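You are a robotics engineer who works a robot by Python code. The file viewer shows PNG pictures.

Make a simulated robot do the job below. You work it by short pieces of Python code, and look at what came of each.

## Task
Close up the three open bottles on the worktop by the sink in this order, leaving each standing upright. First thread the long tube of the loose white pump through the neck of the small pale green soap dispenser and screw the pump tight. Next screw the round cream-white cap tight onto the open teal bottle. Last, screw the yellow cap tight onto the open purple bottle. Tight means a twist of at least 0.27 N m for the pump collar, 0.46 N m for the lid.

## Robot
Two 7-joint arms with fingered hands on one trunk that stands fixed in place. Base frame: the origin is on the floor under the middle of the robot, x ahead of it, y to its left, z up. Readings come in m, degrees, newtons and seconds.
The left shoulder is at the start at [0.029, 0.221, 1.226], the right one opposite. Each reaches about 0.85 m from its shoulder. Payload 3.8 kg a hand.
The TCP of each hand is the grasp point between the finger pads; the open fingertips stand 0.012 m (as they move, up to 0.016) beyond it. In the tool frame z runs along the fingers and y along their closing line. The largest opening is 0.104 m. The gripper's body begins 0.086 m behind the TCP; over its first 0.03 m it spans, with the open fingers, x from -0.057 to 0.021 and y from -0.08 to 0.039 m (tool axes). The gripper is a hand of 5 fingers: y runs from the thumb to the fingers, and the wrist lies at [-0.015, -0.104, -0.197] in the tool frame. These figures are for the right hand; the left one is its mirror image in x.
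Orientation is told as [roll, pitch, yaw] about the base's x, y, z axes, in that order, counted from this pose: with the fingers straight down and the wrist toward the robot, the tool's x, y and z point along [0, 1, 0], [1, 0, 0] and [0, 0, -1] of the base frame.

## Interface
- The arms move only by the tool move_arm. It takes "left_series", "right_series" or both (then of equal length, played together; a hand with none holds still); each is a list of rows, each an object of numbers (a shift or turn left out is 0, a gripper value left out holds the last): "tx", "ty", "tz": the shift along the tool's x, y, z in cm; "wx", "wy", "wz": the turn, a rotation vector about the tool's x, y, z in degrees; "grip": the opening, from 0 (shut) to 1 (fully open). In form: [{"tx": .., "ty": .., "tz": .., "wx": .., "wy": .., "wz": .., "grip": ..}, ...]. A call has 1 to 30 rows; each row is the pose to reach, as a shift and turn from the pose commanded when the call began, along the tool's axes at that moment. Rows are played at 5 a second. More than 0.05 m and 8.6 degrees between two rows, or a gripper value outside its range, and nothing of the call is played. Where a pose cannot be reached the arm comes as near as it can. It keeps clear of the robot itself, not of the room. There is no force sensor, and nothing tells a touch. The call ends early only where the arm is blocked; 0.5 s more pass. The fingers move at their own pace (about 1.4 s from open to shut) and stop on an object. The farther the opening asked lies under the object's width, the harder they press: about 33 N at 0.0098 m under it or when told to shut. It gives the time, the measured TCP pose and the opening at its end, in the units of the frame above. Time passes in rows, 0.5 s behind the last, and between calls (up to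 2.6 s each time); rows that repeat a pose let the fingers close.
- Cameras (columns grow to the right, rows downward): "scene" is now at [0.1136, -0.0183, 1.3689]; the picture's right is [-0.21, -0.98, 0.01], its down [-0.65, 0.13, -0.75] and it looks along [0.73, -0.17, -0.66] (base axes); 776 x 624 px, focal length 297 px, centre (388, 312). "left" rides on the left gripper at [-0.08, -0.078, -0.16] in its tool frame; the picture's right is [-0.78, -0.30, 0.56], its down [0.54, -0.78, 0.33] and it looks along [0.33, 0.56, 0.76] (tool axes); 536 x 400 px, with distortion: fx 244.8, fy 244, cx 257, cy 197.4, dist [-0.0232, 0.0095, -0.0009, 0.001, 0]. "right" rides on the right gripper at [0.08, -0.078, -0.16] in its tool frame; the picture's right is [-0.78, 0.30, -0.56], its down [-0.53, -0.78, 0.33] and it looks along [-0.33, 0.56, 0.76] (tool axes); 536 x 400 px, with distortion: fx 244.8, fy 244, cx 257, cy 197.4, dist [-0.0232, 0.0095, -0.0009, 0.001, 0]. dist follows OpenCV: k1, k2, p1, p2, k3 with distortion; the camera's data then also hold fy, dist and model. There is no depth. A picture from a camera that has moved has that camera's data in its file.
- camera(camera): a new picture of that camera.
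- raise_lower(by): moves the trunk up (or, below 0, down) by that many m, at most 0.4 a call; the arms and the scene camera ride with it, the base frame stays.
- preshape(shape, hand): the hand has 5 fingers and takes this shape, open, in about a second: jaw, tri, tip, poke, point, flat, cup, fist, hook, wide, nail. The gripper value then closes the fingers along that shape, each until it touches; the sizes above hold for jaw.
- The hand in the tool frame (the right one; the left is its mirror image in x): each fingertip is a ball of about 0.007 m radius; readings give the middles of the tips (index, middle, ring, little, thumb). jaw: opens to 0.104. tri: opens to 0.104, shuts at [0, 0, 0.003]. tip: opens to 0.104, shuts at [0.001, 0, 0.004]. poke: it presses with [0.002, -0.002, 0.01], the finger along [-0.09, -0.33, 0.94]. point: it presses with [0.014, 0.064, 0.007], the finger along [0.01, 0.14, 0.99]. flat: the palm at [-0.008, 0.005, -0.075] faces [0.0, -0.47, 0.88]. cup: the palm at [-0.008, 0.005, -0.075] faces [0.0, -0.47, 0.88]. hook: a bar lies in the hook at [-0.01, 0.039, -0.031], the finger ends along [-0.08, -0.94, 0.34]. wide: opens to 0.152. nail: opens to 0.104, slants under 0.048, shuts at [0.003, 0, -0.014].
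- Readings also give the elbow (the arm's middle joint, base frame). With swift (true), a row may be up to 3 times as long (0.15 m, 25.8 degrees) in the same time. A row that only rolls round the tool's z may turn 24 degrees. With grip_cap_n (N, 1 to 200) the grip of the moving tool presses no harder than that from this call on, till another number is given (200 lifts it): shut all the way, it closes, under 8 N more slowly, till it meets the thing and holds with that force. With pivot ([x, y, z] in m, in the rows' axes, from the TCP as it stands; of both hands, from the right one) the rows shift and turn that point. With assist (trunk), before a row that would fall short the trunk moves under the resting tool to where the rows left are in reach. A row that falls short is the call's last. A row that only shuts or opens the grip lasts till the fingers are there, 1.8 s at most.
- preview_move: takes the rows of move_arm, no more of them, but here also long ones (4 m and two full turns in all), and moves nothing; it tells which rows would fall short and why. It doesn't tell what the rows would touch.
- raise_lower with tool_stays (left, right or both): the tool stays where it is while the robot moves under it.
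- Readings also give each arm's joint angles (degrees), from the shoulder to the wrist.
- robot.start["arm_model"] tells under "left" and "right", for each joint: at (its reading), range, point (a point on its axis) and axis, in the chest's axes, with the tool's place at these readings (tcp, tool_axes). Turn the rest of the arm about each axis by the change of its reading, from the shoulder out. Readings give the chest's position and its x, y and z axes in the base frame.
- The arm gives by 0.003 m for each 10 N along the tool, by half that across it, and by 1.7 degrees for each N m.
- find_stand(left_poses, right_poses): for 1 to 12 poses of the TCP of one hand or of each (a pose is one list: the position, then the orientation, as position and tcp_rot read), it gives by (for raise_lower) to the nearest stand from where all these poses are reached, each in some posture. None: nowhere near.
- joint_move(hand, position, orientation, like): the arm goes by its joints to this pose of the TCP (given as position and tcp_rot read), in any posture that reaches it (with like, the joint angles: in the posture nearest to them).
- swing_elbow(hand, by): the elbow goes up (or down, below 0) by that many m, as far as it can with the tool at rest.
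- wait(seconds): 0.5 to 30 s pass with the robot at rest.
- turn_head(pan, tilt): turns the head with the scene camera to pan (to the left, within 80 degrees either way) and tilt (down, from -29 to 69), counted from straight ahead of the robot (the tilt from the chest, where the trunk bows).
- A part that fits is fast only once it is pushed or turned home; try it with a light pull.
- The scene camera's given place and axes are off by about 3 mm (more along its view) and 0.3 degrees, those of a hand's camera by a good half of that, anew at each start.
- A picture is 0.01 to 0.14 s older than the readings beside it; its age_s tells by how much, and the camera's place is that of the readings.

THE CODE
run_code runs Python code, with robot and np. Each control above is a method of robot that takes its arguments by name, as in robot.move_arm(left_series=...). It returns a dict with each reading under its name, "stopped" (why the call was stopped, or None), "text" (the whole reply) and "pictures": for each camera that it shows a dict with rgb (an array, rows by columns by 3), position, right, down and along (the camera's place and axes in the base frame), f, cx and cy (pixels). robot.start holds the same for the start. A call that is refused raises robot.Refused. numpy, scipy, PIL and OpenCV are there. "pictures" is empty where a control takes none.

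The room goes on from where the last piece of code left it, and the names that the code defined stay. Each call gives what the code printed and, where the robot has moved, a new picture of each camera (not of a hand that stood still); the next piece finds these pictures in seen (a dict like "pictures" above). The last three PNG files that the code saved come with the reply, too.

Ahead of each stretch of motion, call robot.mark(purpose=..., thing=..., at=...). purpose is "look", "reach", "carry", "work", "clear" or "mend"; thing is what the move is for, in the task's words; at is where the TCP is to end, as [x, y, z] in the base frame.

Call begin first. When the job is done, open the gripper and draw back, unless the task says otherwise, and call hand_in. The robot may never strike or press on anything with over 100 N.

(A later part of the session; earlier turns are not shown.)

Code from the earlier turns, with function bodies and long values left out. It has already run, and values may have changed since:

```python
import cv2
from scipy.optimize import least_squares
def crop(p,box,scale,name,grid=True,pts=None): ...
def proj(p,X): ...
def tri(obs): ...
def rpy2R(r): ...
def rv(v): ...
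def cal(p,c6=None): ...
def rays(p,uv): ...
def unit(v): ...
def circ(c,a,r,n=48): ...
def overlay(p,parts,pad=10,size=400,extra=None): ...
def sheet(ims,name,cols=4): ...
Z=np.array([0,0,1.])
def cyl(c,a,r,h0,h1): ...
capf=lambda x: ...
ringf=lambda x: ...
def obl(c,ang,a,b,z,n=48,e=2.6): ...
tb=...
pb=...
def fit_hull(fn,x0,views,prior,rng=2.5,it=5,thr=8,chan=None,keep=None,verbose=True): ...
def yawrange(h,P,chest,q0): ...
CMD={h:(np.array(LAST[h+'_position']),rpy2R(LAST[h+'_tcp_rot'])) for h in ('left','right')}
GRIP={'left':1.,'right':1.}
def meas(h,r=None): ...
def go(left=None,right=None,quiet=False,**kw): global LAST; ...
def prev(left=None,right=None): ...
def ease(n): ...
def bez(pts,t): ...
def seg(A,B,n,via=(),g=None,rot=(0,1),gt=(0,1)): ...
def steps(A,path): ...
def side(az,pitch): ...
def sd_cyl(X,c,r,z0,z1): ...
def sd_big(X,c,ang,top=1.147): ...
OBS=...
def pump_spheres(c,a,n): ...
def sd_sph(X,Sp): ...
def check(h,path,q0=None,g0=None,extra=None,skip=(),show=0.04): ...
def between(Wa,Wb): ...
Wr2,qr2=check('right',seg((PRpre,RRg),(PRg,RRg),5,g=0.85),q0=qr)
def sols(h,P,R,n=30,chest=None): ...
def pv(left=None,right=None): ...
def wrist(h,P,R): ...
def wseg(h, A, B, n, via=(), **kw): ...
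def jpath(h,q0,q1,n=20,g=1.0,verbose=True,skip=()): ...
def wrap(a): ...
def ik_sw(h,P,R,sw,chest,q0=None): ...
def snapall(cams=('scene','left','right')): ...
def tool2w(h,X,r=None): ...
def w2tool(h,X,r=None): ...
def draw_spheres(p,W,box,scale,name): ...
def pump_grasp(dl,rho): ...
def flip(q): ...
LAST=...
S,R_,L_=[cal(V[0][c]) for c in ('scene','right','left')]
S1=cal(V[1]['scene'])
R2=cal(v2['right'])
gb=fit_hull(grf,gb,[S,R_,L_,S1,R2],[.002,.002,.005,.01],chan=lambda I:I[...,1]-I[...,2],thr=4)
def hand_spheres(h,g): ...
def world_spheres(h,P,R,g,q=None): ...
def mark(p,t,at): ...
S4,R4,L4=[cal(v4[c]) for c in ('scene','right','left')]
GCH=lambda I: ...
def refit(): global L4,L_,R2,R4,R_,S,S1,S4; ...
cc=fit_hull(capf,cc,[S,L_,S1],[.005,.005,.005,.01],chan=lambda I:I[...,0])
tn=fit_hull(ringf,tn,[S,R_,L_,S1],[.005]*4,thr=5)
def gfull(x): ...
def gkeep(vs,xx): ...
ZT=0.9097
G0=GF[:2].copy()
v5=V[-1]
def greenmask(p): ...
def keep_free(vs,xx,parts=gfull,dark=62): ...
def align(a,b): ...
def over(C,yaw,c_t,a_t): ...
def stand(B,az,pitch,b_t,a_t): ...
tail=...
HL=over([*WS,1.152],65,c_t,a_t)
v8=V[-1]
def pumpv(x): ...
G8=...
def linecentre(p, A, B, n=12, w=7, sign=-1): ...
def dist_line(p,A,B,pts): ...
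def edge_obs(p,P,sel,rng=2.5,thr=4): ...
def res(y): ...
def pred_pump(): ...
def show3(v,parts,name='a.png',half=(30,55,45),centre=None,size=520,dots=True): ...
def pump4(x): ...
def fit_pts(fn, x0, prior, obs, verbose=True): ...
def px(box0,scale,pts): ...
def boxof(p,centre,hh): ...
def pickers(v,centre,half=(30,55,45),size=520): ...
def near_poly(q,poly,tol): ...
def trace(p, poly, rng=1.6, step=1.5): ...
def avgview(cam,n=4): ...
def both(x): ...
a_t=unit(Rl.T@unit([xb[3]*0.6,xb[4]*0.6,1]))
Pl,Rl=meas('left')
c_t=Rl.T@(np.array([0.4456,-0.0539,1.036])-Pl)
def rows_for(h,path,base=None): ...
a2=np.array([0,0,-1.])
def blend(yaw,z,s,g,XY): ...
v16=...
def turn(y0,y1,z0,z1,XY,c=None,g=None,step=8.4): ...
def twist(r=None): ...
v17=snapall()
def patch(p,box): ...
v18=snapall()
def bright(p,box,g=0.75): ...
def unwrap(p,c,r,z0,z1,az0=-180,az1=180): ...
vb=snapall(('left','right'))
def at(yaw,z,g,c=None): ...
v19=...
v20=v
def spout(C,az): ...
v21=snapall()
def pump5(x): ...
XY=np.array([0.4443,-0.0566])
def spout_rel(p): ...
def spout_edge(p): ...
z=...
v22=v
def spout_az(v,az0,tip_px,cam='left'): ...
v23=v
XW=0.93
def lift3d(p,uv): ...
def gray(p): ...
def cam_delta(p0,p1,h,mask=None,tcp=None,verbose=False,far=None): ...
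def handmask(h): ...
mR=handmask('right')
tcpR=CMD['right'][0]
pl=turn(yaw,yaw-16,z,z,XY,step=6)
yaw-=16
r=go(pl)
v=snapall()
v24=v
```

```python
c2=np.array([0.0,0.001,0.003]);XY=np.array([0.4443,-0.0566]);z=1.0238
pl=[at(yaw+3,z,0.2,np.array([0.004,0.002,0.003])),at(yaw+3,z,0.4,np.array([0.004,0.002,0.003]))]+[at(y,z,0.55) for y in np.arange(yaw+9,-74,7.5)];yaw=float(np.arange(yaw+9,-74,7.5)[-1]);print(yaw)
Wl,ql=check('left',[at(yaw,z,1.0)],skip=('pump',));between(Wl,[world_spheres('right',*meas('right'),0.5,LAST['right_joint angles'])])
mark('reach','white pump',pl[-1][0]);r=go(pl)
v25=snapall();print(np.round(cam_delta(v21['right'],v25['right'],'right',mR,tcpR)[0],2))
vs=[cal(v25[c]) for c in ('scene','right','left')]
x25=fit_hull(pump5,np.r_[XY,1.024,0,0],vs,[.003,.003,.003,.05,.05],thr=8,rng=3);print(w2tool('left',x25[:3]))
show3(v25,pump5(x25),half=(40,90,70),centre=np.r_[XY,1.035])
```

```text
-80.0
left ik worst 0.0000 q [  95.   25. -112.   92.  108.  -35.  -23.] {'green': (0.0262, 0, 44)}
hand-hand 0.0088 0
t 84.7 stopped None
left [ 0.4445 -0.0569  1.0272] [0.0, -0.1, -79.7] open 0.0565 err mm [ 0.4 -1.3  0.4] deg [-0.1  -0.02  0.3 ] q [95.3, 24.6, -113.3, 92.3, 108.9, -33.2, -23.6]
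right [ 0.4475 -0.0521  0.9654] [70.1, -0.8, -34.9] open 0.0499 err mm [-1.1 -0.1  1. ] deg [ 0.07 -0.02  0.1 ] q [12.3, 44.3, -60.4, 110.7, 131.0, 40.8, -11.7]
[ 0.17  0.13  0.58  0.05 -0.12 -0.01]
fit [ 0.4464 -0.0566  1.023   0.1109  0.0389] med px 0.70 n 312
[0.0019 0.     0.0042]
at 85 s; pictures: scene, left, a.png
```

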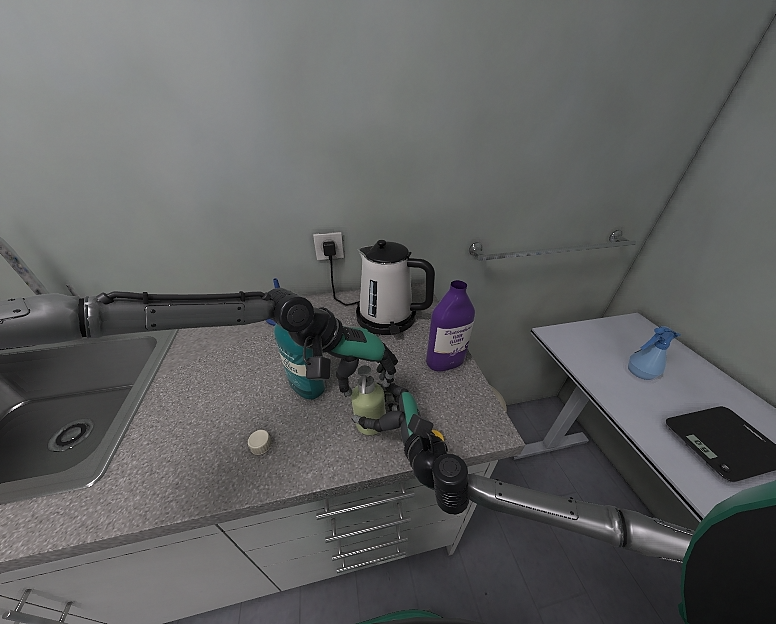

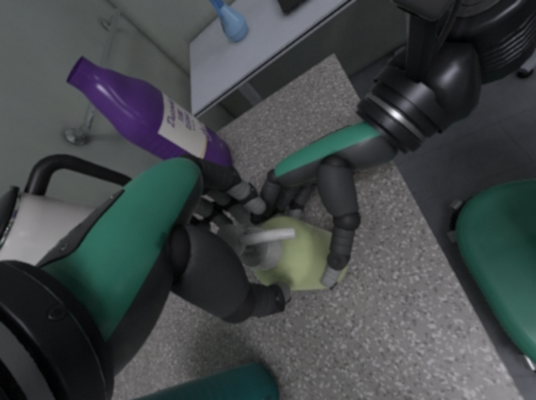

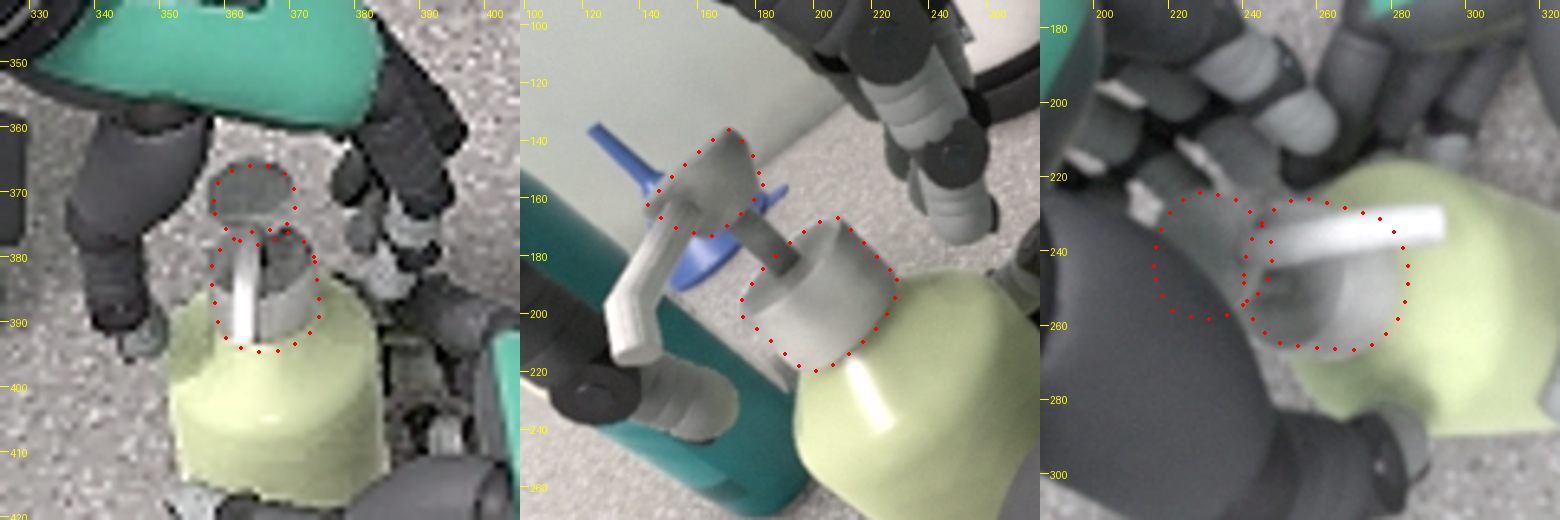

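```python
def whole(x):
    g=G8.copy();a=unit([x[3],x[4],1]);g[:3]=x[:3]-a*x[5];g[8:]=x[3:5]
    return gfull(g)[:1]+pump5(x)
def fit_whole(v,x0):
    vs=[cal(v[c]) for c in ('scene','right','left')]
    obs=[];x=np.array(x0,float)
    def keep(vi,j,q,n):
        I=vs[vi]['rgb'].astype(float);a=np.clip(np.round(q-n*2.5).astype(int),0,[I.shape[1]-1,I.shape[0]-1]);b=np.clip(np.round(q+n*3).astype(int),0,[I.shape[1]-1,I.shape[0]-1])
        gr=lambda u:(I[u[:,1],u[:,0],1]-I[u[:,1],u[:,0],2])/np.maximum(I[u[:,1],u[:,0],1],1)
        if j==0: return (gr(a)>0.15)&(gr(b)<0.1)
        return gr(a)<0.1
    return fit_hull(whole,x,vs,[.003,.003,.003,.08,.08,.001],thr=8,rng=4,it=7,keep=keep)
w25=fit_whole(v25,[0.4464,-0.0566,1.023,0.08,0.03,0.113]);a=unit([w25[3],w25[4],1]);print('base',w25[:3]-a*w25[5],'tilt',np.degrees(np.arccos(a[2])))
show3(v25,whole(w25),half=(45,100,80),centre=np.r_[XY,1.0])
```

```text
fit [ 0.4481 -0.0561  1.0225  0.1018  0.0359  0.1122] med px 0.60 n 509
base [ 0.4368 -0.0601  0.9109] tilt 6.160510486212953
at 85 s; pictures: a.png
```

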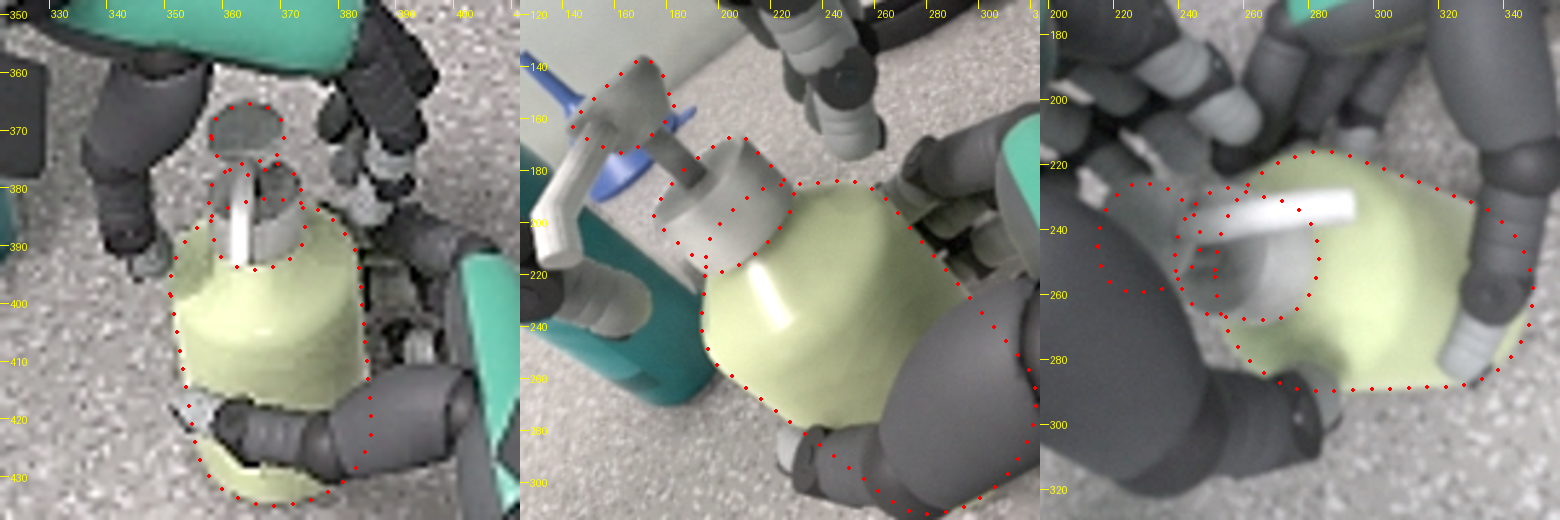

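```python
AXg=unit([w25[3],w25[4],1]);Cg=np.array([0.4473,-0.0563,1.023])
def ata(C,A,yaw,g,c=None):
    R=align(Z,A)@rpy2R([0,0,yaw]);return (C-R@(c2 if c is None else c),R,g)
c2=np.array([0.0005,0.001,0.003])
H=ata(Cg,AXg,yaw,0.55);Wl,ql=check('left',[(H[0],H[1],1.0)],skip=('pump',));between(Wl,[world_spheres('right',*meas('right'),0.5,LAST['right_joint angles'])])
mark('reach','white pump',H[0]);r=go(seg(CMD['left'],H[:2],2),quiet=True)
r=robot.preshape(shape='tri',hand='left');LAST=r;GRIP['left']=1.0
vref=snapall(('right',))
r=go([ata(Cg,AXg,yaw,0.0)],quiet=True);print(r['left_opening'],r['left_fingertips'],twist())
v=snapall();print(np.round(cam_delta(vref['right'],v['right'],'right',mR,tcpR)[0],2));ims=[crop(bright(v['left'],(195,175,345,325)),(195,175,345,325),3,None)]
mark('work','white pump',H[0])
r=go([ata(Cg,AXg,yaw-d,None) for d in (6,12,18,24)],quiet=True);yaw-=24;print(r['left_opening'],r['left_fingertips'],twist())
v=snapall();v26=v;print(np.round(cam_delta(vref['right'],v['right'],'right',mR,tcpR)[0],2));ims+=[crop(bright(v['left'],(195,175,345,325)),(195,175,345,325),3,None)]
sheet(ims,'b.png',2);show3(v,[],half=(40,90,70),centre=np.r_[XY,1.035])
```

```text
left ik worst 0.0000 q [  88.   25. -106.   86.  114.  -41.  -31.] {'green': (0.0249, 0, 44)}
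hand-hand 0.0097 0
0.0492 [[-0.0091, 0.0548, 0.004], [0.0079, 0.0201, 0.0041], [0.0251, -0.0071, -0.0547], [0.0357, -0.0095, -0.0603], [-0.0004, -0.0242, 0.0029]] [0.05, 0.1]
[-0.18  0.19 -0.06 -0.01 -0.01  0.01]
0.0157 [[-0.0081, 0.0265, 0.0039], [0.0096, 0.018, 0.008], [0.0244, -0.0049, -0.0629], [0.0361, -0.0069, -0.0699], [-0.0094, -0.0129, 0.0027]] [-0.04, -0.1]
[-0.82  0.3  -0.52  0.06  0.14 -0.01]
at 91 s; pictures: scene, left, b.png, a.png
```

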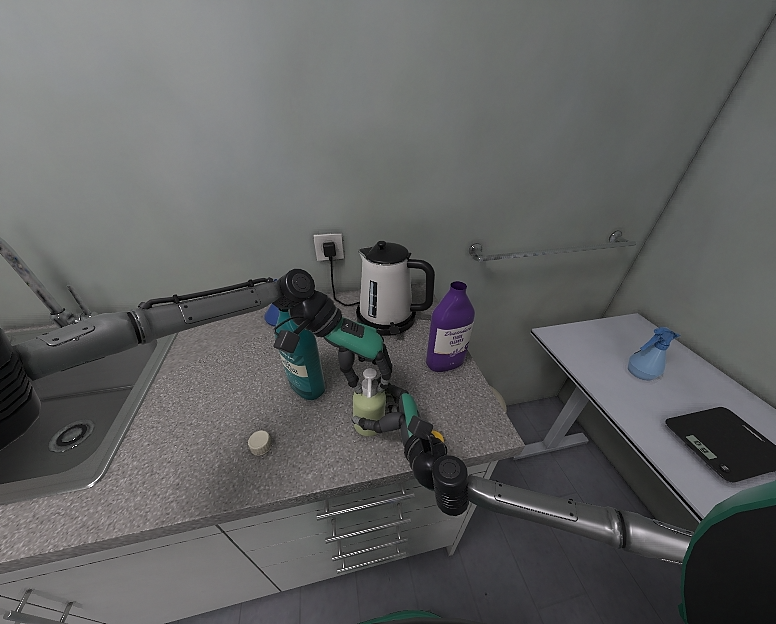

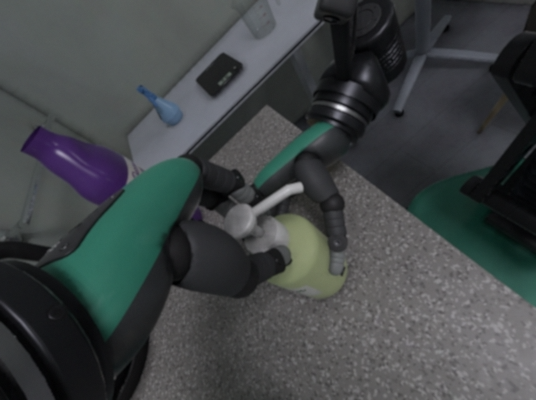

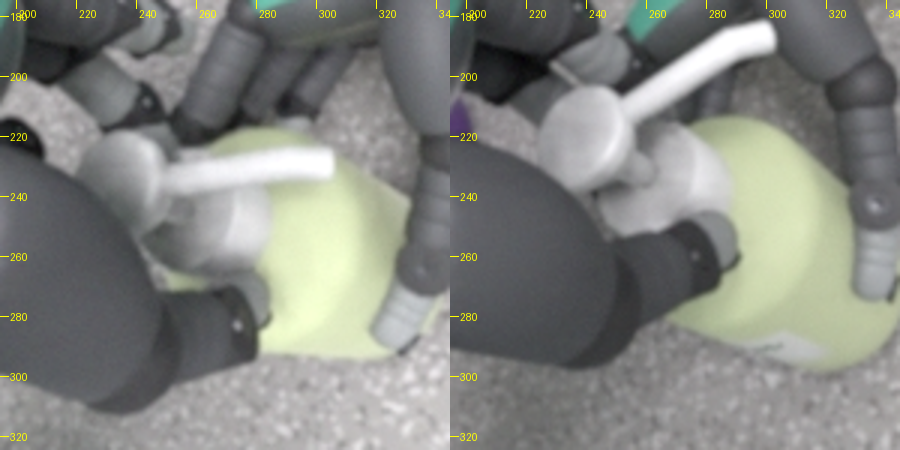

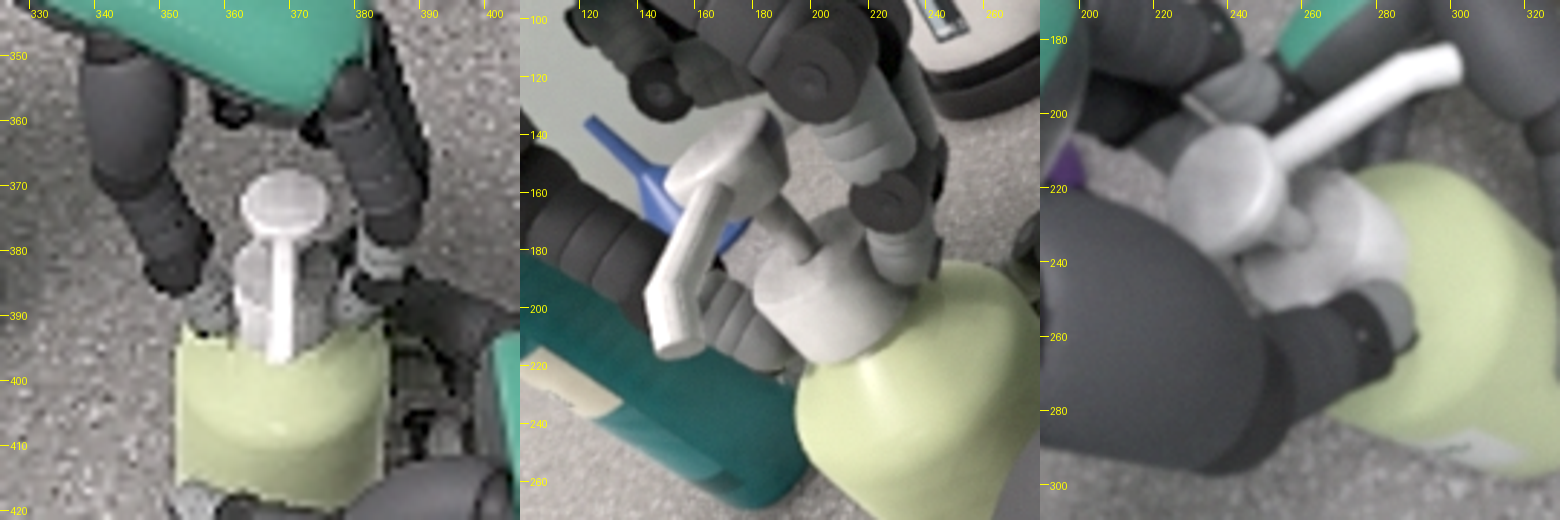

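```python
w26=fit_whole(v26,[0.444,-0.062,1.023,0.05,-0.03,0.1125]);a=unit([w26[3],w26[4],1]);print('base',w26[:3]-a*w26[5],'tilt',np.degrees(np.arccos(a[2])),'collar in tool',w2tool('left',w26[:3]))
def spout3(v,w,pS,pR,pL):
    X,e=tri([(cal(v['scene']),*pS),(cal(v['right']),*pR),(cal(v['left']),*pL)]);a=unit([w[3],w[4],1]);d=align(a,Z)@(X-w[:3]);return round(np.degrees(np.arctan2(d[1],d[0])),1),d,np.round(e,1).tolist()
fS,fR,fL=pickers(v25,np.r_[XY,1.035],half=(40,90,70));print(spout3(v25,w25,fS([(244,338)])[0],fR([(635,354)])[0],fL([(1440,224)])[0]))
fS,fR,fL=pickers(v26,np.r_[XY,1.035],half=(40,90,70));print(spout3(v26,w26,fS([(280,357)])[0],fR([(680,348)])[0],fL([(1456,65)])[0]))
def unwrap2(p,w,az0,az1,r=0.0318):
    a=unit([w[3],w[4],1]);Q=align(Z,a);b=w[:3]-a*w[5];q=dict(p)
    q['position']=Q.T@(p['position']-b)+[0,0,ZT]
    for k in ('right','down','along'): q[k]=Q.T@p[k]
    return unwrap(q,[0,0],r,ZT,ZT+0.088,az0,az1)
w24=fit_whole(v24,[0.450,-0.060,1.023,0.08,-0.02,0.1125])
sheet([unwrap2(cal(v24['left']),w24,0,200),unwrap2(cal(v26['left']),w26,0,200)],'a.png',2)
show3(v26,whole(w26),'b.png',half=(45,100,80),centre=np.r_[XY,1.0])
```

```text
fit [ 0.4419 -0.0625  1.0251  0.0203 -0.0481  0.1128] med px 0.55 n 544
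base [ 0.4396 -0.0571  0.9124] tilt 2.9897483395853643 collar in tool [-0.0042  0.0076  0.0045]
(np.float64(168.5), array([-0.0462,  0.0094,  0.0287]), [[0.1, 0.7], [-0.2, -3.1], [0.3, 1.2]])
(np.float64(167.9), array([-0.045 ,  0.0097,  0.0282]), [[0.4, 0.5], [-2.3, 0.7], [-1.4, 0.9]])
fit [ 0.4495 -0.0611  1.0242  0.0582 -0.0514  0.1122] med px 0.42 n 431
at 91 s; pictures: a.png, b.png
```

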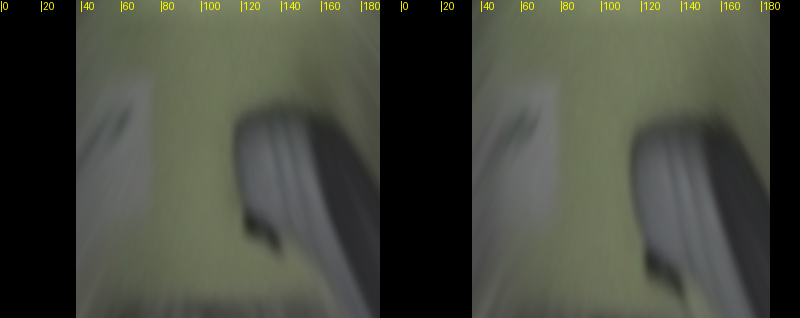

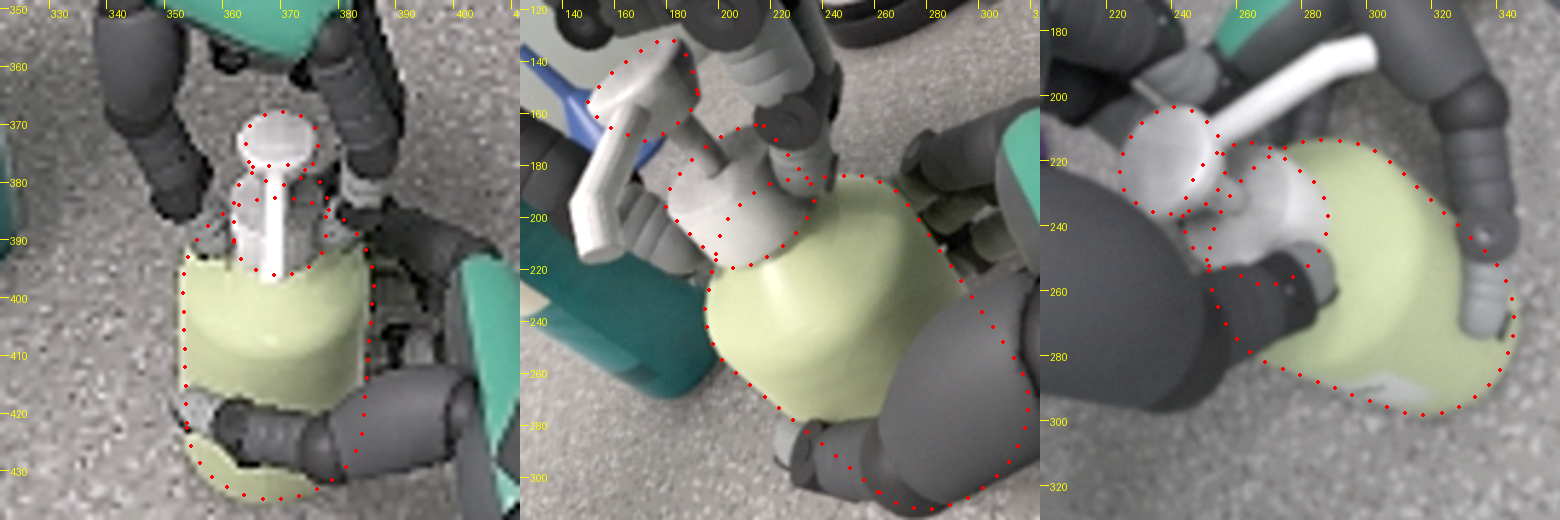

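```python
AXg=unit([0.03,-0.03,1]);Cg=np.array([0.4435,-0.0600,1.0242]);c2=np.array([0.001,0.001,0.003])
H=ata(Cg,AXg,-82,0.45)
pl=[(*CMD['left'],0.45)]+seg(CMD['left'],H[:2],4,g=0.45);yaw=-82
mark('mend','white pump',H[0]);r=go(pl,quiet=True);print(r['left_opening'],r['left_fingertips'])
v27=snapall();vref=v27
w27=fit_whole(v27,np.r_[Cg,0.03,-0.03,0.1128]);print('collar in tool',w2tool('left',w27[:3]))
show3(v27,whole(w27),half=(45,100,80),centre=np.r_[XY,1.0])
```

```text
0.048 [[-0.0094, 0.0317, 0.0038], [0.0095, 0.0317, 0.0042], [0.0252, -0.0068, -0.0549], [0.036, -0.0088, -0.0618], [-0.0002, -0.0311, 0.0028]]
fit [ 0.4441 -0.0606  1.025   0.0229 -0.0469  0.1134] med px 0.53 n 526
collar in tool [0.0022 0.0024 0.0021]
at 94 s; pictures: scene, left, a.png
```

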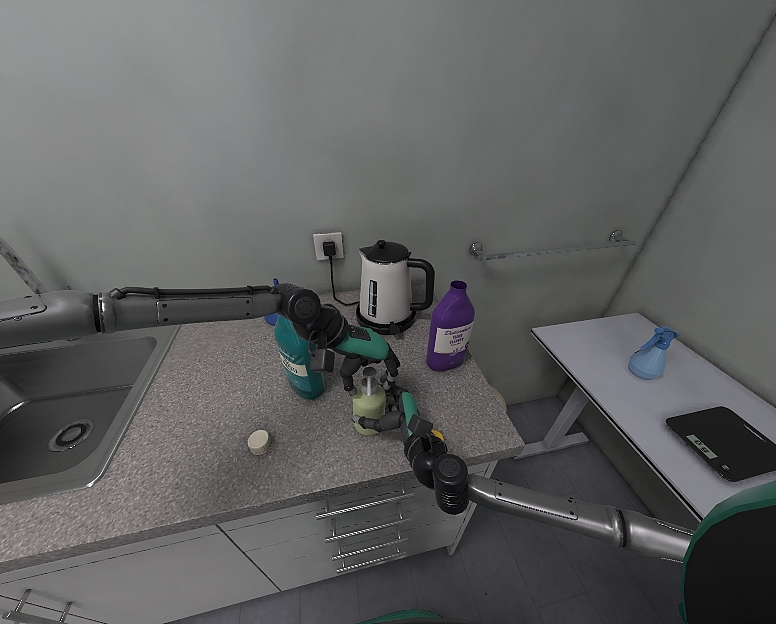

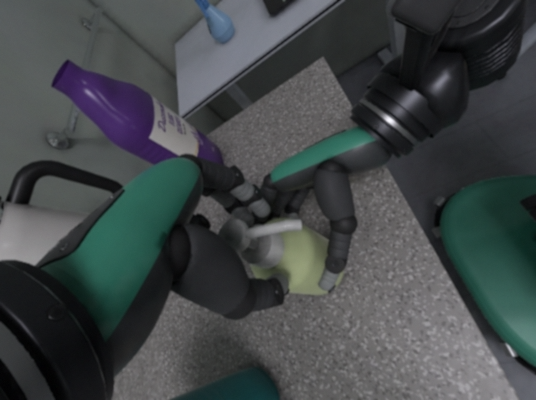

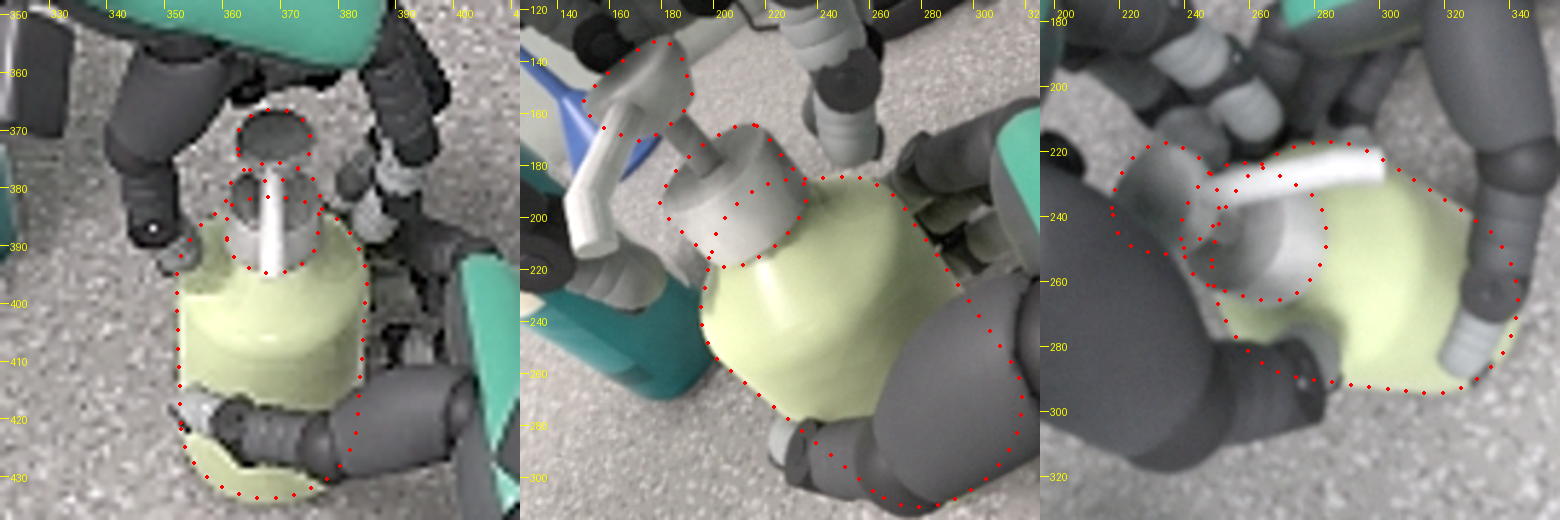

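```python
def tq(ref,v=None):
    v=v or snapall(('right',));d=cam_delta(ref['right'],v['right'],'right',mR,CMD['right'][0])[0];return np.round(d,2),round(-d[5]/1.7,2)
mark('work','white pump',H[0])
r=go([ata(Cg,AXg,yaw,g) for g in (0.3,0.15,0.0,0.0)]+[ata(Cg,AXg,yaw-d,None) for d in (6,12,18)],quiet=True);yaw-=18
print(r['left_opening'],r['left_fingertips'],twist());v=snapall();T=tq(vref,v);print(T);ims=[crop(bright(v['left'],(195,175,345,325)),(195,175,345,325),3,None)]
if T[1]<0.45:
    r=go([ata(Cg,AXg,yaw-d,None) for d in (6,12,18)],quiet=True);yaw-=18
    print(r['left_opening'],r['left_fingertips'],twist());v=snapall();print(tq(vref,v));ims+=[crop(bright(v['left'],(195,175,345,325)),(195,175,345,325),3,None)]
v28=v;sheet(ims,'b.png',2);show3(v,[],half=(40,90,70),centre=np.r_[XY,1.035])
```

```text
0.022 [[-0.0088, 0.0192, 0.0038], [0.0105, 0.0183, 0.0027], [0.0254, -0.0049, -0.0656], [0.0367, -0.0048, -0.0705], [-0.0066, -0.0188, 0.0023]] [0.12, -0.5]
(array([-0.25,  0.34, -0.16, -0.12, -0.12, -0.38]), np.float64(0.22))
0.0217 [[-0.0097, 0.0171, 0.004], [0.0113, 0.0175, 0.0036], [0.0254, -0.0049, -0.0656], [0.0367, -0.0048, -0.0705], [-0.0067, -0.0163, 0.0023]] [0.41, -0.7]
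(array([ 0.57, -0.37, -0.15, -0.14, -0.07, -0.69]), np.float64(0.41))
at 98 s; pictures: scene, left, b.png, a.png
```

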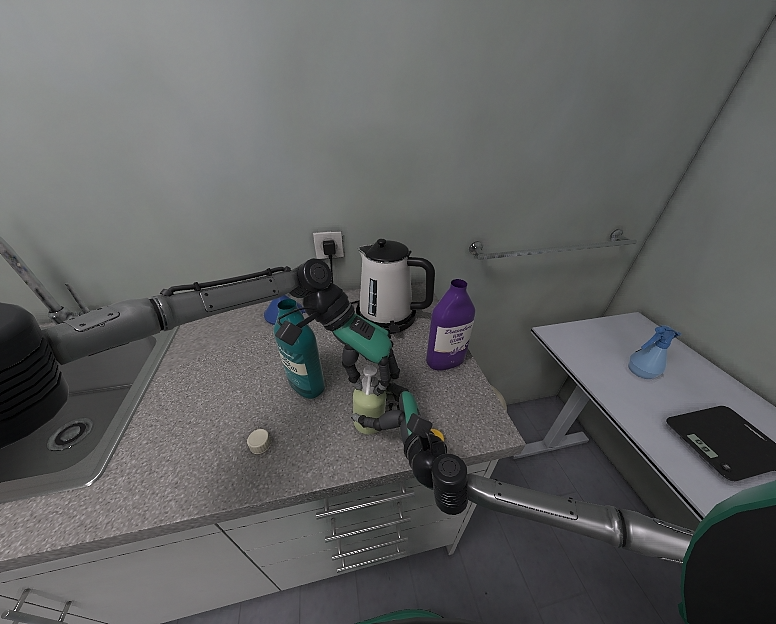

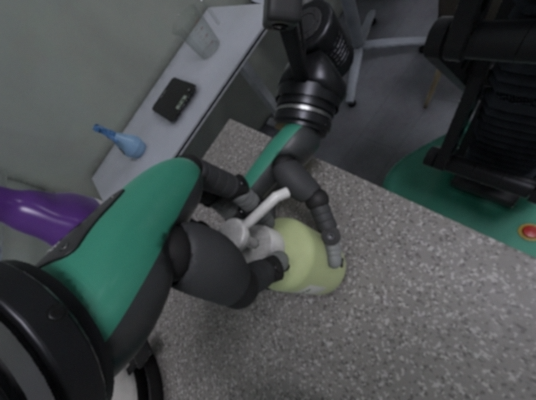

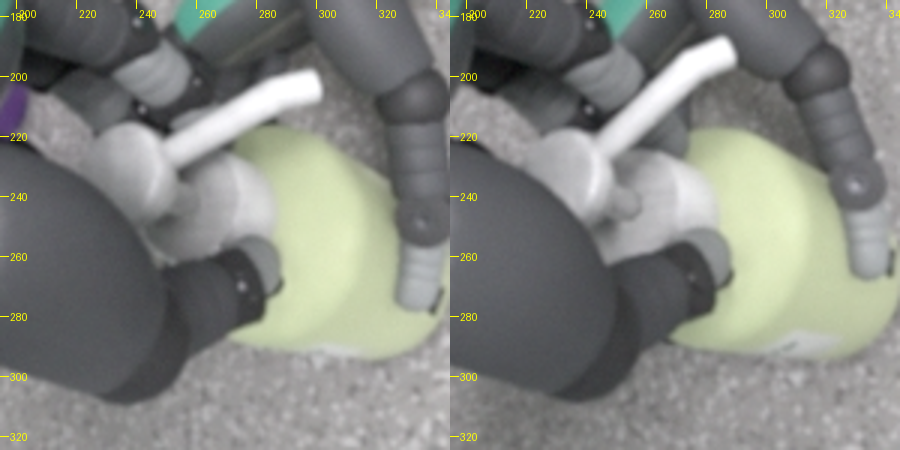

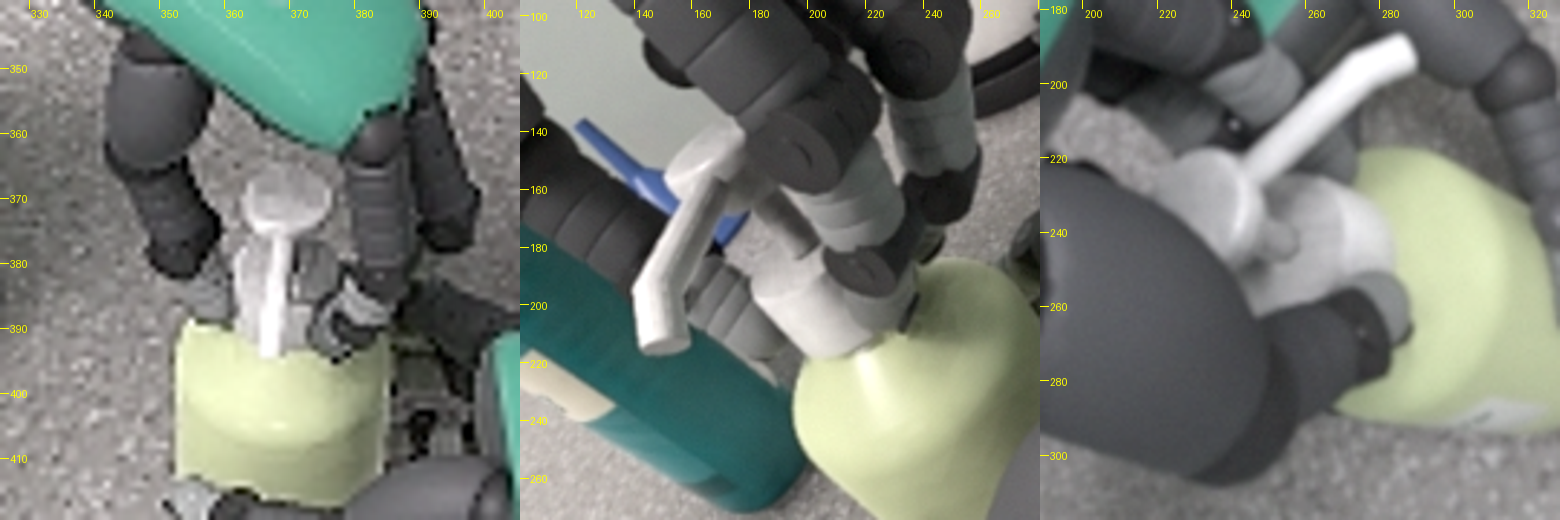

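```python
refit()
cc=fit_hull(capf,cc,[S,L_,S1,cal(v8['right']),cal(v8['left'])],[.005,.005,.002,.002],chan=lambda I:I[...,0])
tn=fit_hull(ringf,tn,[S,R_,L_,S1,cal(v8['left'])],[.005]*4,thr=5);tb[:2]=tn[:2]
A=CMD['left'];c3=np.array([0.001,0.001,0.003])
up=(A[0]+[0,0,0.062],rv([0,0,16])@A[1])
pre=over([cc[0],cc[1],ZT+0.014+0.05],0,c3,a2)
pl=[(A[0],rv([0,0,4])@A[1],0.25),(A[0]+[0,0,0.002],rv([0,0,8])@A[1],0.45)]+[(A[0]+[0,0,h],rv([0,0,d])@A[1],0.5) for h,d in ((0.016,10),(0.038,12))]+[(*up,0.5)]
pl+=seg(up,pre,16,via=[up[0]+[-0.01,0.02,0.04],pre[0]+[-0.02,-0.02,0.12]],g=0.55,rot=(0,0.95))
naz=np.radians(165);gb[:2]=[0.443,-0.058];OBS['pump']=lambda X:sd_sph(X,pump_spheres(Cg,AXg,np.array([np.cos(naz),np.sin(naz),0])))
Wl,ql=check('left',pl);between(Wl,[world_spheres('right',*meas('right'),0.5,LAST['right_joint angles'])]);print([float(round((OBS['pump'](W[:,:3])-W[:,3]).min(),4)) for W in Wl][:9])
print(steps(A,pl));t=pv(pl);print(t)
```

```text
fit [0.4356 0.1601 0.0184 0.0239] med px 0.23 n 220
fit [0.5669 0.0709 1.1429 0.0166] med px 0.23 n 220
left ik worst 0.0000 q [ 64.  58. -89. 122.  29. -66.  77.] {'teal': (0.0395, 13, 32), 'green': (-0.0016, 0, 44), 'ccap': (0.0366, 20, 17), 'pump': (-0.0033, 0, 8)}
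hand-hand 0.0212 1
[-0.0033, 0.0066, 0.0128, 0.0141, 0.0253, 0.0278, 0.0277, 0.027, 0.0272]
(np.float64(0.0251), np.float64(8.4))
['every row is in reach']
at 98 s; pictures: scene
```

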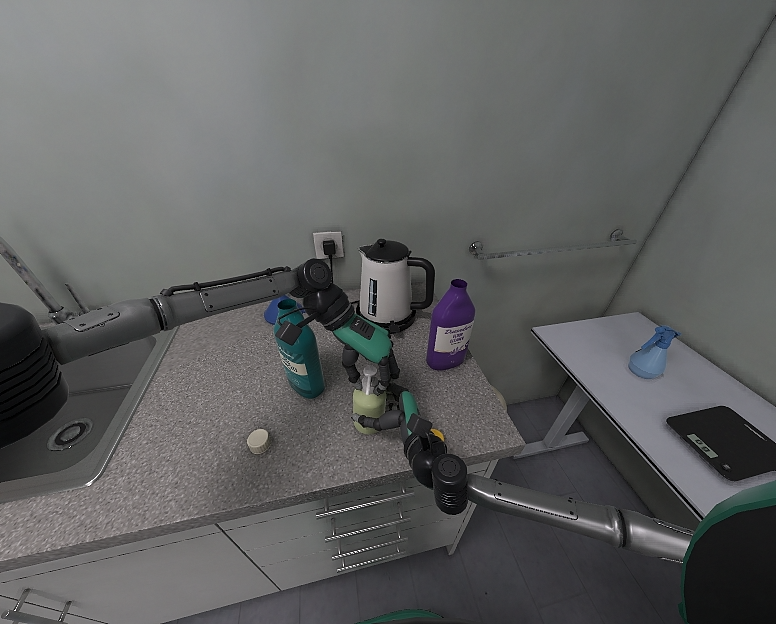

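```python
pl=[(*A,0.45)]+[(A[0]+[0,0,h],rv([0,0,d])@A[1],0.5) for h,d in ((0.012,3),(0.036,9))]+[(*up,0.5)]
mark('clear','white pump',up[0])
pl+=seg(up,pre,16,via=[up[0]+[-0.01,0.02,0.04],pre[0]+[-0.02,-0.02,0.12]],g=0.55,rot=(0,0.95))
mark('reach','round cream-white cap',over([cc[0],cc[1],ZT+0.014],0,c3,a2)[0])
r=go(pl)
v29=snapall();S29,R29,L29=[cal(v29[c]) for c in ('scene','right','left')]
print(np.round(cam_delta(vref['right'],v29['right'],'right',mR,CMD['right'][0])[0],2))
w29=fit_whole(v29,w27);a=unit([w29[3],w29[4],1]);print('base',w29[:3]-a*w29[5],'tilt',np.degrees(np.arccos(a[2])))
c29=fit_hull(capf,cc,[L29,S29],[.003,.003,.0003,.0005],chan=lambda I:I[...,0],thr=10)
sheet([overlay(S29,whole(w29),size=500,pad=25),overlay(R29,whole(w29),size=500,pad=25),overlay(L29,capf(c29),size=500,pad=25)],'a.png',3)
```

```text
t 103.4 stopped None
left [0.4337 0.1602 0.9768] [0.0, -0.1, -0.1] open 0.0562 err mm [-0.9  1.1  1. ] deg [-0.  -0.1 -0.1] q [96.2, 52.8, -124.5, 121.7, 33.6, -57.6, 93.2]
right [ 0.4483 -0.0528  0.9636] [69.8, -0.6, -35.0] open 0.0496 err mm [-0.3 -0.8 -0.8] deg [-0.06  0.32 -0.  ] q [13.3, 44.9, -61.4, 111.3, 131.8, 41.5, -11.7]
[-0.01  0.18 -0.26 -0.08  0.03 -0.03]
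fit [ 0.4411 -0.0627  1.0261 -0.0012 -0.0662  0.1142] med px 0.43 n 429
base [ 0.4412 -0.0552  0.9121] tilt 3.7868695663598086
fit [0.4369 0.1605 0.0195 0.0235] med px 0.22 n 121
at 103 s; pictures: scene, left, a.png
```

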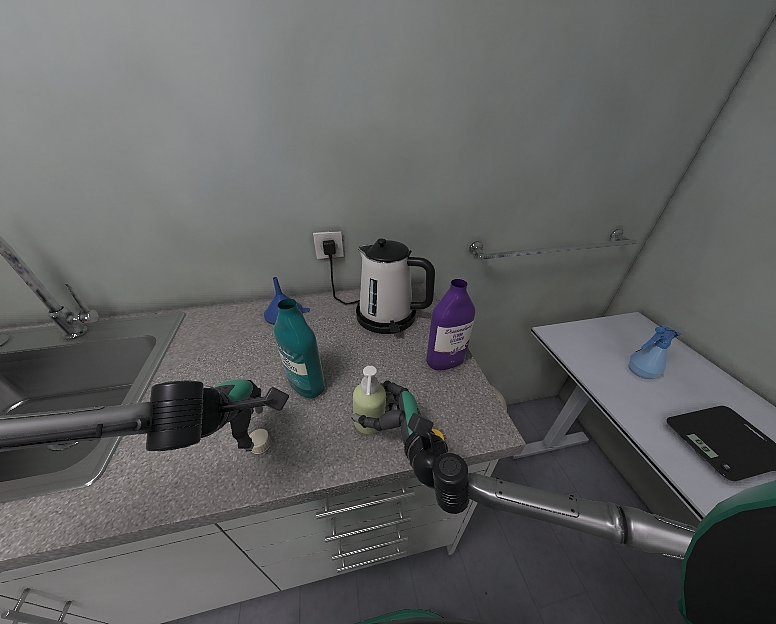

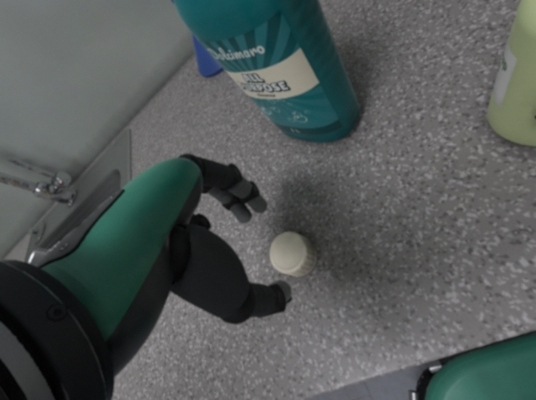

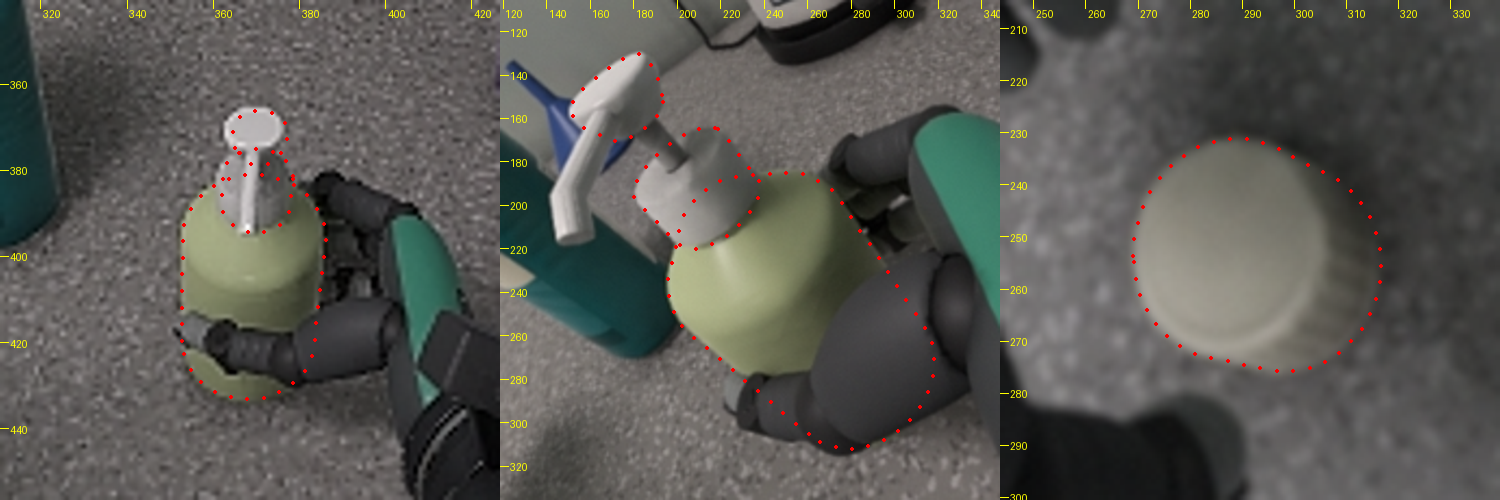

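```python
Pr,Rr=meas('right');ga=unit([w29[3],w29[4],1]);gb_t=Rr.T@(w29[:3]-ga*w29[5]-Pr);ga_t=Rr.T@ga
green_x=np.array([[*(gb_t+ga_t*h),0.032] for h in (0.033,0.05,0.07)]+[[*(gb_t+ga_t*h),0.016] for h in (0.11,0.145)])
HR=stand([G0[0],G0[1],ZT+0.0003],15,20,gb_t,ga_t)
pr=seg(CMD['right'],HR,15,via=[CMD['right'][0]+[0.015,0,0.025],HR[0]+[-0.02,0.005,0.025]])
Wr,qr=check('right',pr+[(*HR,0.82)],extra=green_x,skip=('green','pump'))
cc[:2]=[0.4364,0.1600];CAPH=0.0235
HC=over([cc[0],cc[1],ZT+0.0125],0,c3,a2)
pl=seg(CMD['left'],HC,6,g=0.55)+[(*HC,g) for g in (0.55,0.44,0.36,0.28,0.2,0.2)]
Wl,ql=check('left',pl,skip=('ccap',));between(Wl,Wr);t=pv(pl,pr);print(t,steps(CMD['right'],pr))
if t==['every row is in reach']:
    mark('carry','small pale green soap dispenser',HR[0]);r=go(pl,pr);print(r['left_fingertips'])
```

```text
right ik worst 0.0000 q [ 16.  10. -36.  82. 125.  60. -25.] {'table': (0.0013, 15, 76), 'purple': (0.0127, 15, 31), 'ycap': (0.0211, 0, 56)}
left ik worst 0.0000 q [ 63.  55. -96. 116.  23. -61.  82.] {'table': (0.0045, 11, 17)}
hand-hand 0.0788 15
['every row is in reach'] (np.float64(0.0194), np.float64(3.3))
t 106.9 stopped None
left [0.4339 0.1594 0.9248] [0.0, -0.1, -0.2] open 0.0281 err mm [-1.5  0.4  0.5] deg [-0.  -0.1 -0.2] q [87.6, 49.2, -124.5, 115.3, 25.8, -54.9, 97.7]
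right [ 0.5984 -0.1357  0.9626] [66.8, -3.2, -74.9] open 0.0496 err mm [-0.7  0.1  2.3] deg [-0.43 -0.27  0.03] q [25.3, 19.2, -52.5, 81.7, 136.4, 68.4, -16.9]
[[-0.0105, 0.0223, 0.0042], [0.0079, 0.0238, 0.0032], [0.0252, -0.0077, -0.064], [0.0364, -0.0073, -0.0694], [-0.0012, -0.0235, 0.0023]]
at 107 s; pictures: scene, right, left
```

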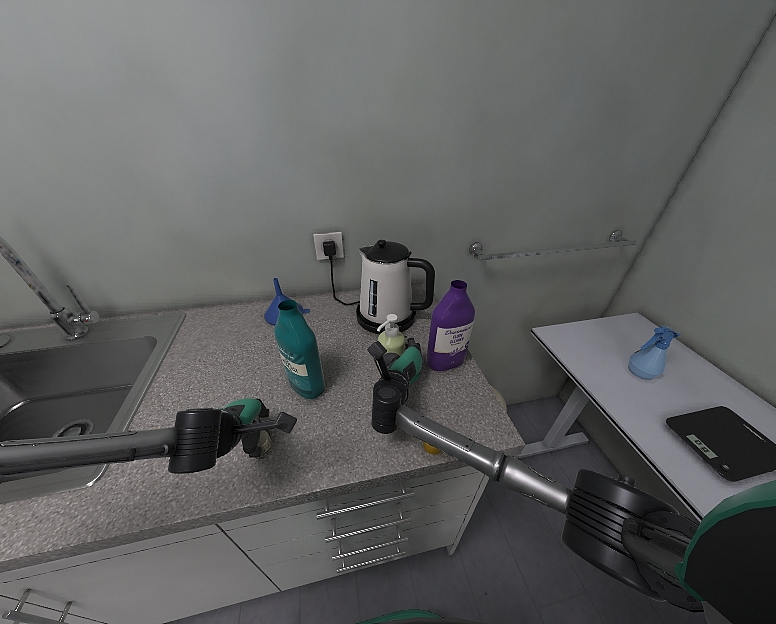

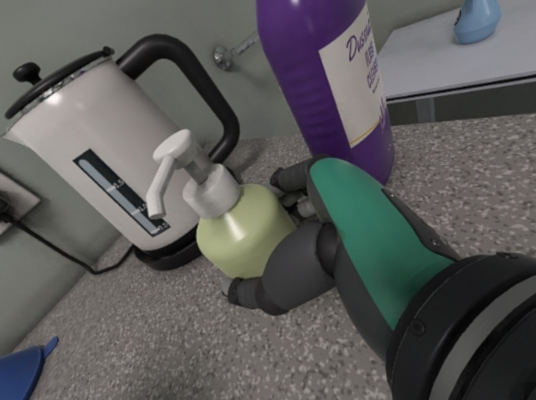

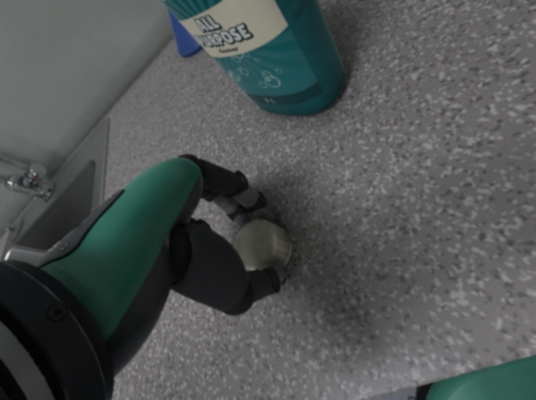

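```python
v30=snapall();S30,R30,L30=[cal(v30[c]) for c in ('scene','right','left')]
def botg(x): # lower body only
    return [np.vstack([obl(x,x[2],x[3]-0.003,x[4]-0.003,ZT,e=x[6]),obl(x,x[2],x[3],x[4],ZT+0.005,e=x[6]),obl(x,x[2],x[3],x[4],ZT+x[5],e=x[6]),circ([x[0],x[1],1.1428],Z,0.0166)])]
vs=[S,R_,L_,S1,cal(v8['left']),cal(v8['right']),L4,L29,L30,cal(v16['left'])]
tb=fit_hull(botg,tb,vs,[.002,.002,.2,.005,.005,.01,.3],chan=lambda I:I[...,1]-I[...,0],thr=5,rng=3,it=6);print(np.degrees(tb[2]))
vs=[S,R_,S1,R2,R4,cal(v5['right']),cal(v8['right']),cal(v17['left']),cal(v21['left'])]
pb=fit_hull(botg,pb,vs,[.002,.002,.2,.005,.005,.01,.3],chan=lambda I:I[...,2]-I[...,1],thr=5,rng=3,it=6);print(np.degrees(pb[2]))
def capv(x): return [cyl(x[:3],[x[3],x[4],1],0.0189,0,CAPH),circ(x[:3]+unit([x[3],x[4],1])*CAPH,[x[3],x[4],1],0.0182)]
gb[:2]=G0;naz=np.radians(126);OBS['pump']=lambda X:sd_sph(X,pump_spheres(np.r_[G0,1.023],Z,np.array([np.cos(naz),np.sin(naz),0])))
OBS.pop('ccap',None)
show3(v30,capv(np.r_[cc[:2],ZT,0,0]),half=(25,45,45),centre=np.r_[cc[:2],ZT+0.012])
Pl,Rl=meas('left');c_t=Rl.T@(np.r_[cc[:2],ZT]-Pl);a_t=Rl.T@Z;print(c_t,a_t)
cap_x=np.array([[*(c_t+a_t*0.012),0.022]])
HL=over([tn[0],tn[1],tn[2]+0.009],88,c_t,a_t)
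pl=seg(CMD['left'],HL,22,via=[CMD['left'][0]+[0,0,0.2],[0.44,0.16,1.25],HL[0]+[0,0,0.05]],rot=(0.2,0.97))
RT=side(np.degrees(tb[2]),12);PT=np.r_[tb[:2],1.025]+0.002*RT[:,2];PTpre=PT-RT[:,2]*0.075
A=CMD['right'];back=(A[0]-np.r_[unit(A[1][:2,2]),0]*0.03+[0,0,0.004],A[1])
pr=[(A[0]+[0,0,0.001],A[1],0.62),(A[0]+[0,0,0.002],A[1],0.76),(A[0]+[0,0,0.002],A[1],0.82)]+seg((A[0]+[0,0,0.002],A[1]),(PTpre,RT),19,via=[A[0]+[-0.11,-0.015,0.012],[0.44,-0.10,1.02],PTpre-RT[:,2]*0.04],g=0.82,rot=(0.25,1))
Wl,ql=check('left',pl,extra=cap_x);Wr,qr=check('right',pr);between(Wl,Wr);print(steps(CMD['left'],pl),steps(A,pr))
print([float(round((OBS['green'](W[:,:3])-W[:,3]).min(),4)) for W in Wr])
Wr2,_=check('right',seg((PTpre,RT),(PT,RT),6,g=0.85),q0=qr);between([Wl[-1]],Wr2)
tail=[(*over([tn[0],tn[1],tn[2]-0.015],y,c_t,a_t),None) for y in range(88,-160,-20)]
print(pv(pl[1::2]+tail,pr[1::2]+[(PT,RT,0.5)]))
```

```text
fit [0.5663 0.0718 0.6297 0.0477 0.0285 0.1518 3.1791] med px 0.63 n 1680
36.07966134205504
fit [ 0.568  -0.273   1.6119  0.0467  0.0289  0.1566  2.7279] med px 0.71 n 1455
92.35239984884268
Traceback (most recent call last):
  File "code76", line 12, in <module>
    show3(v30,capv(np.r_[cc[:2],ZT,0,0]),half=(25,45,45),centre=np.r_[cc[:2],ZT+0.012])
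    ~~~~~^^^^^^^^^^^^^^^^^^^^^^^^^^^^^^^^^^^^^^^^^^^^^^^^^^^^^^^^^^^^^^^^^^^^^^^^^^^^^^
  File "code40", line 12, in show3
    pts=np.vstack([hull_samples(p,P,hh/14)[0] for P in parts]) if dots and parts else None
                   ~~~~~~~~~~~~^^^^^^^^^^^
  File "code8", line 13, in hull_samples
    t=np.arange(0,cs[-1],step);i=np.clip(np.searchsorted(cs,t,side='right')-1,0,len(L)-1)
numpy._core._exceptions._ArrayMemoryError: Unable to allocate 336. PiB for an array with shape (47277307877557712,) and data type float64
at 107 s; pictures: none, as the robot has not moved
```

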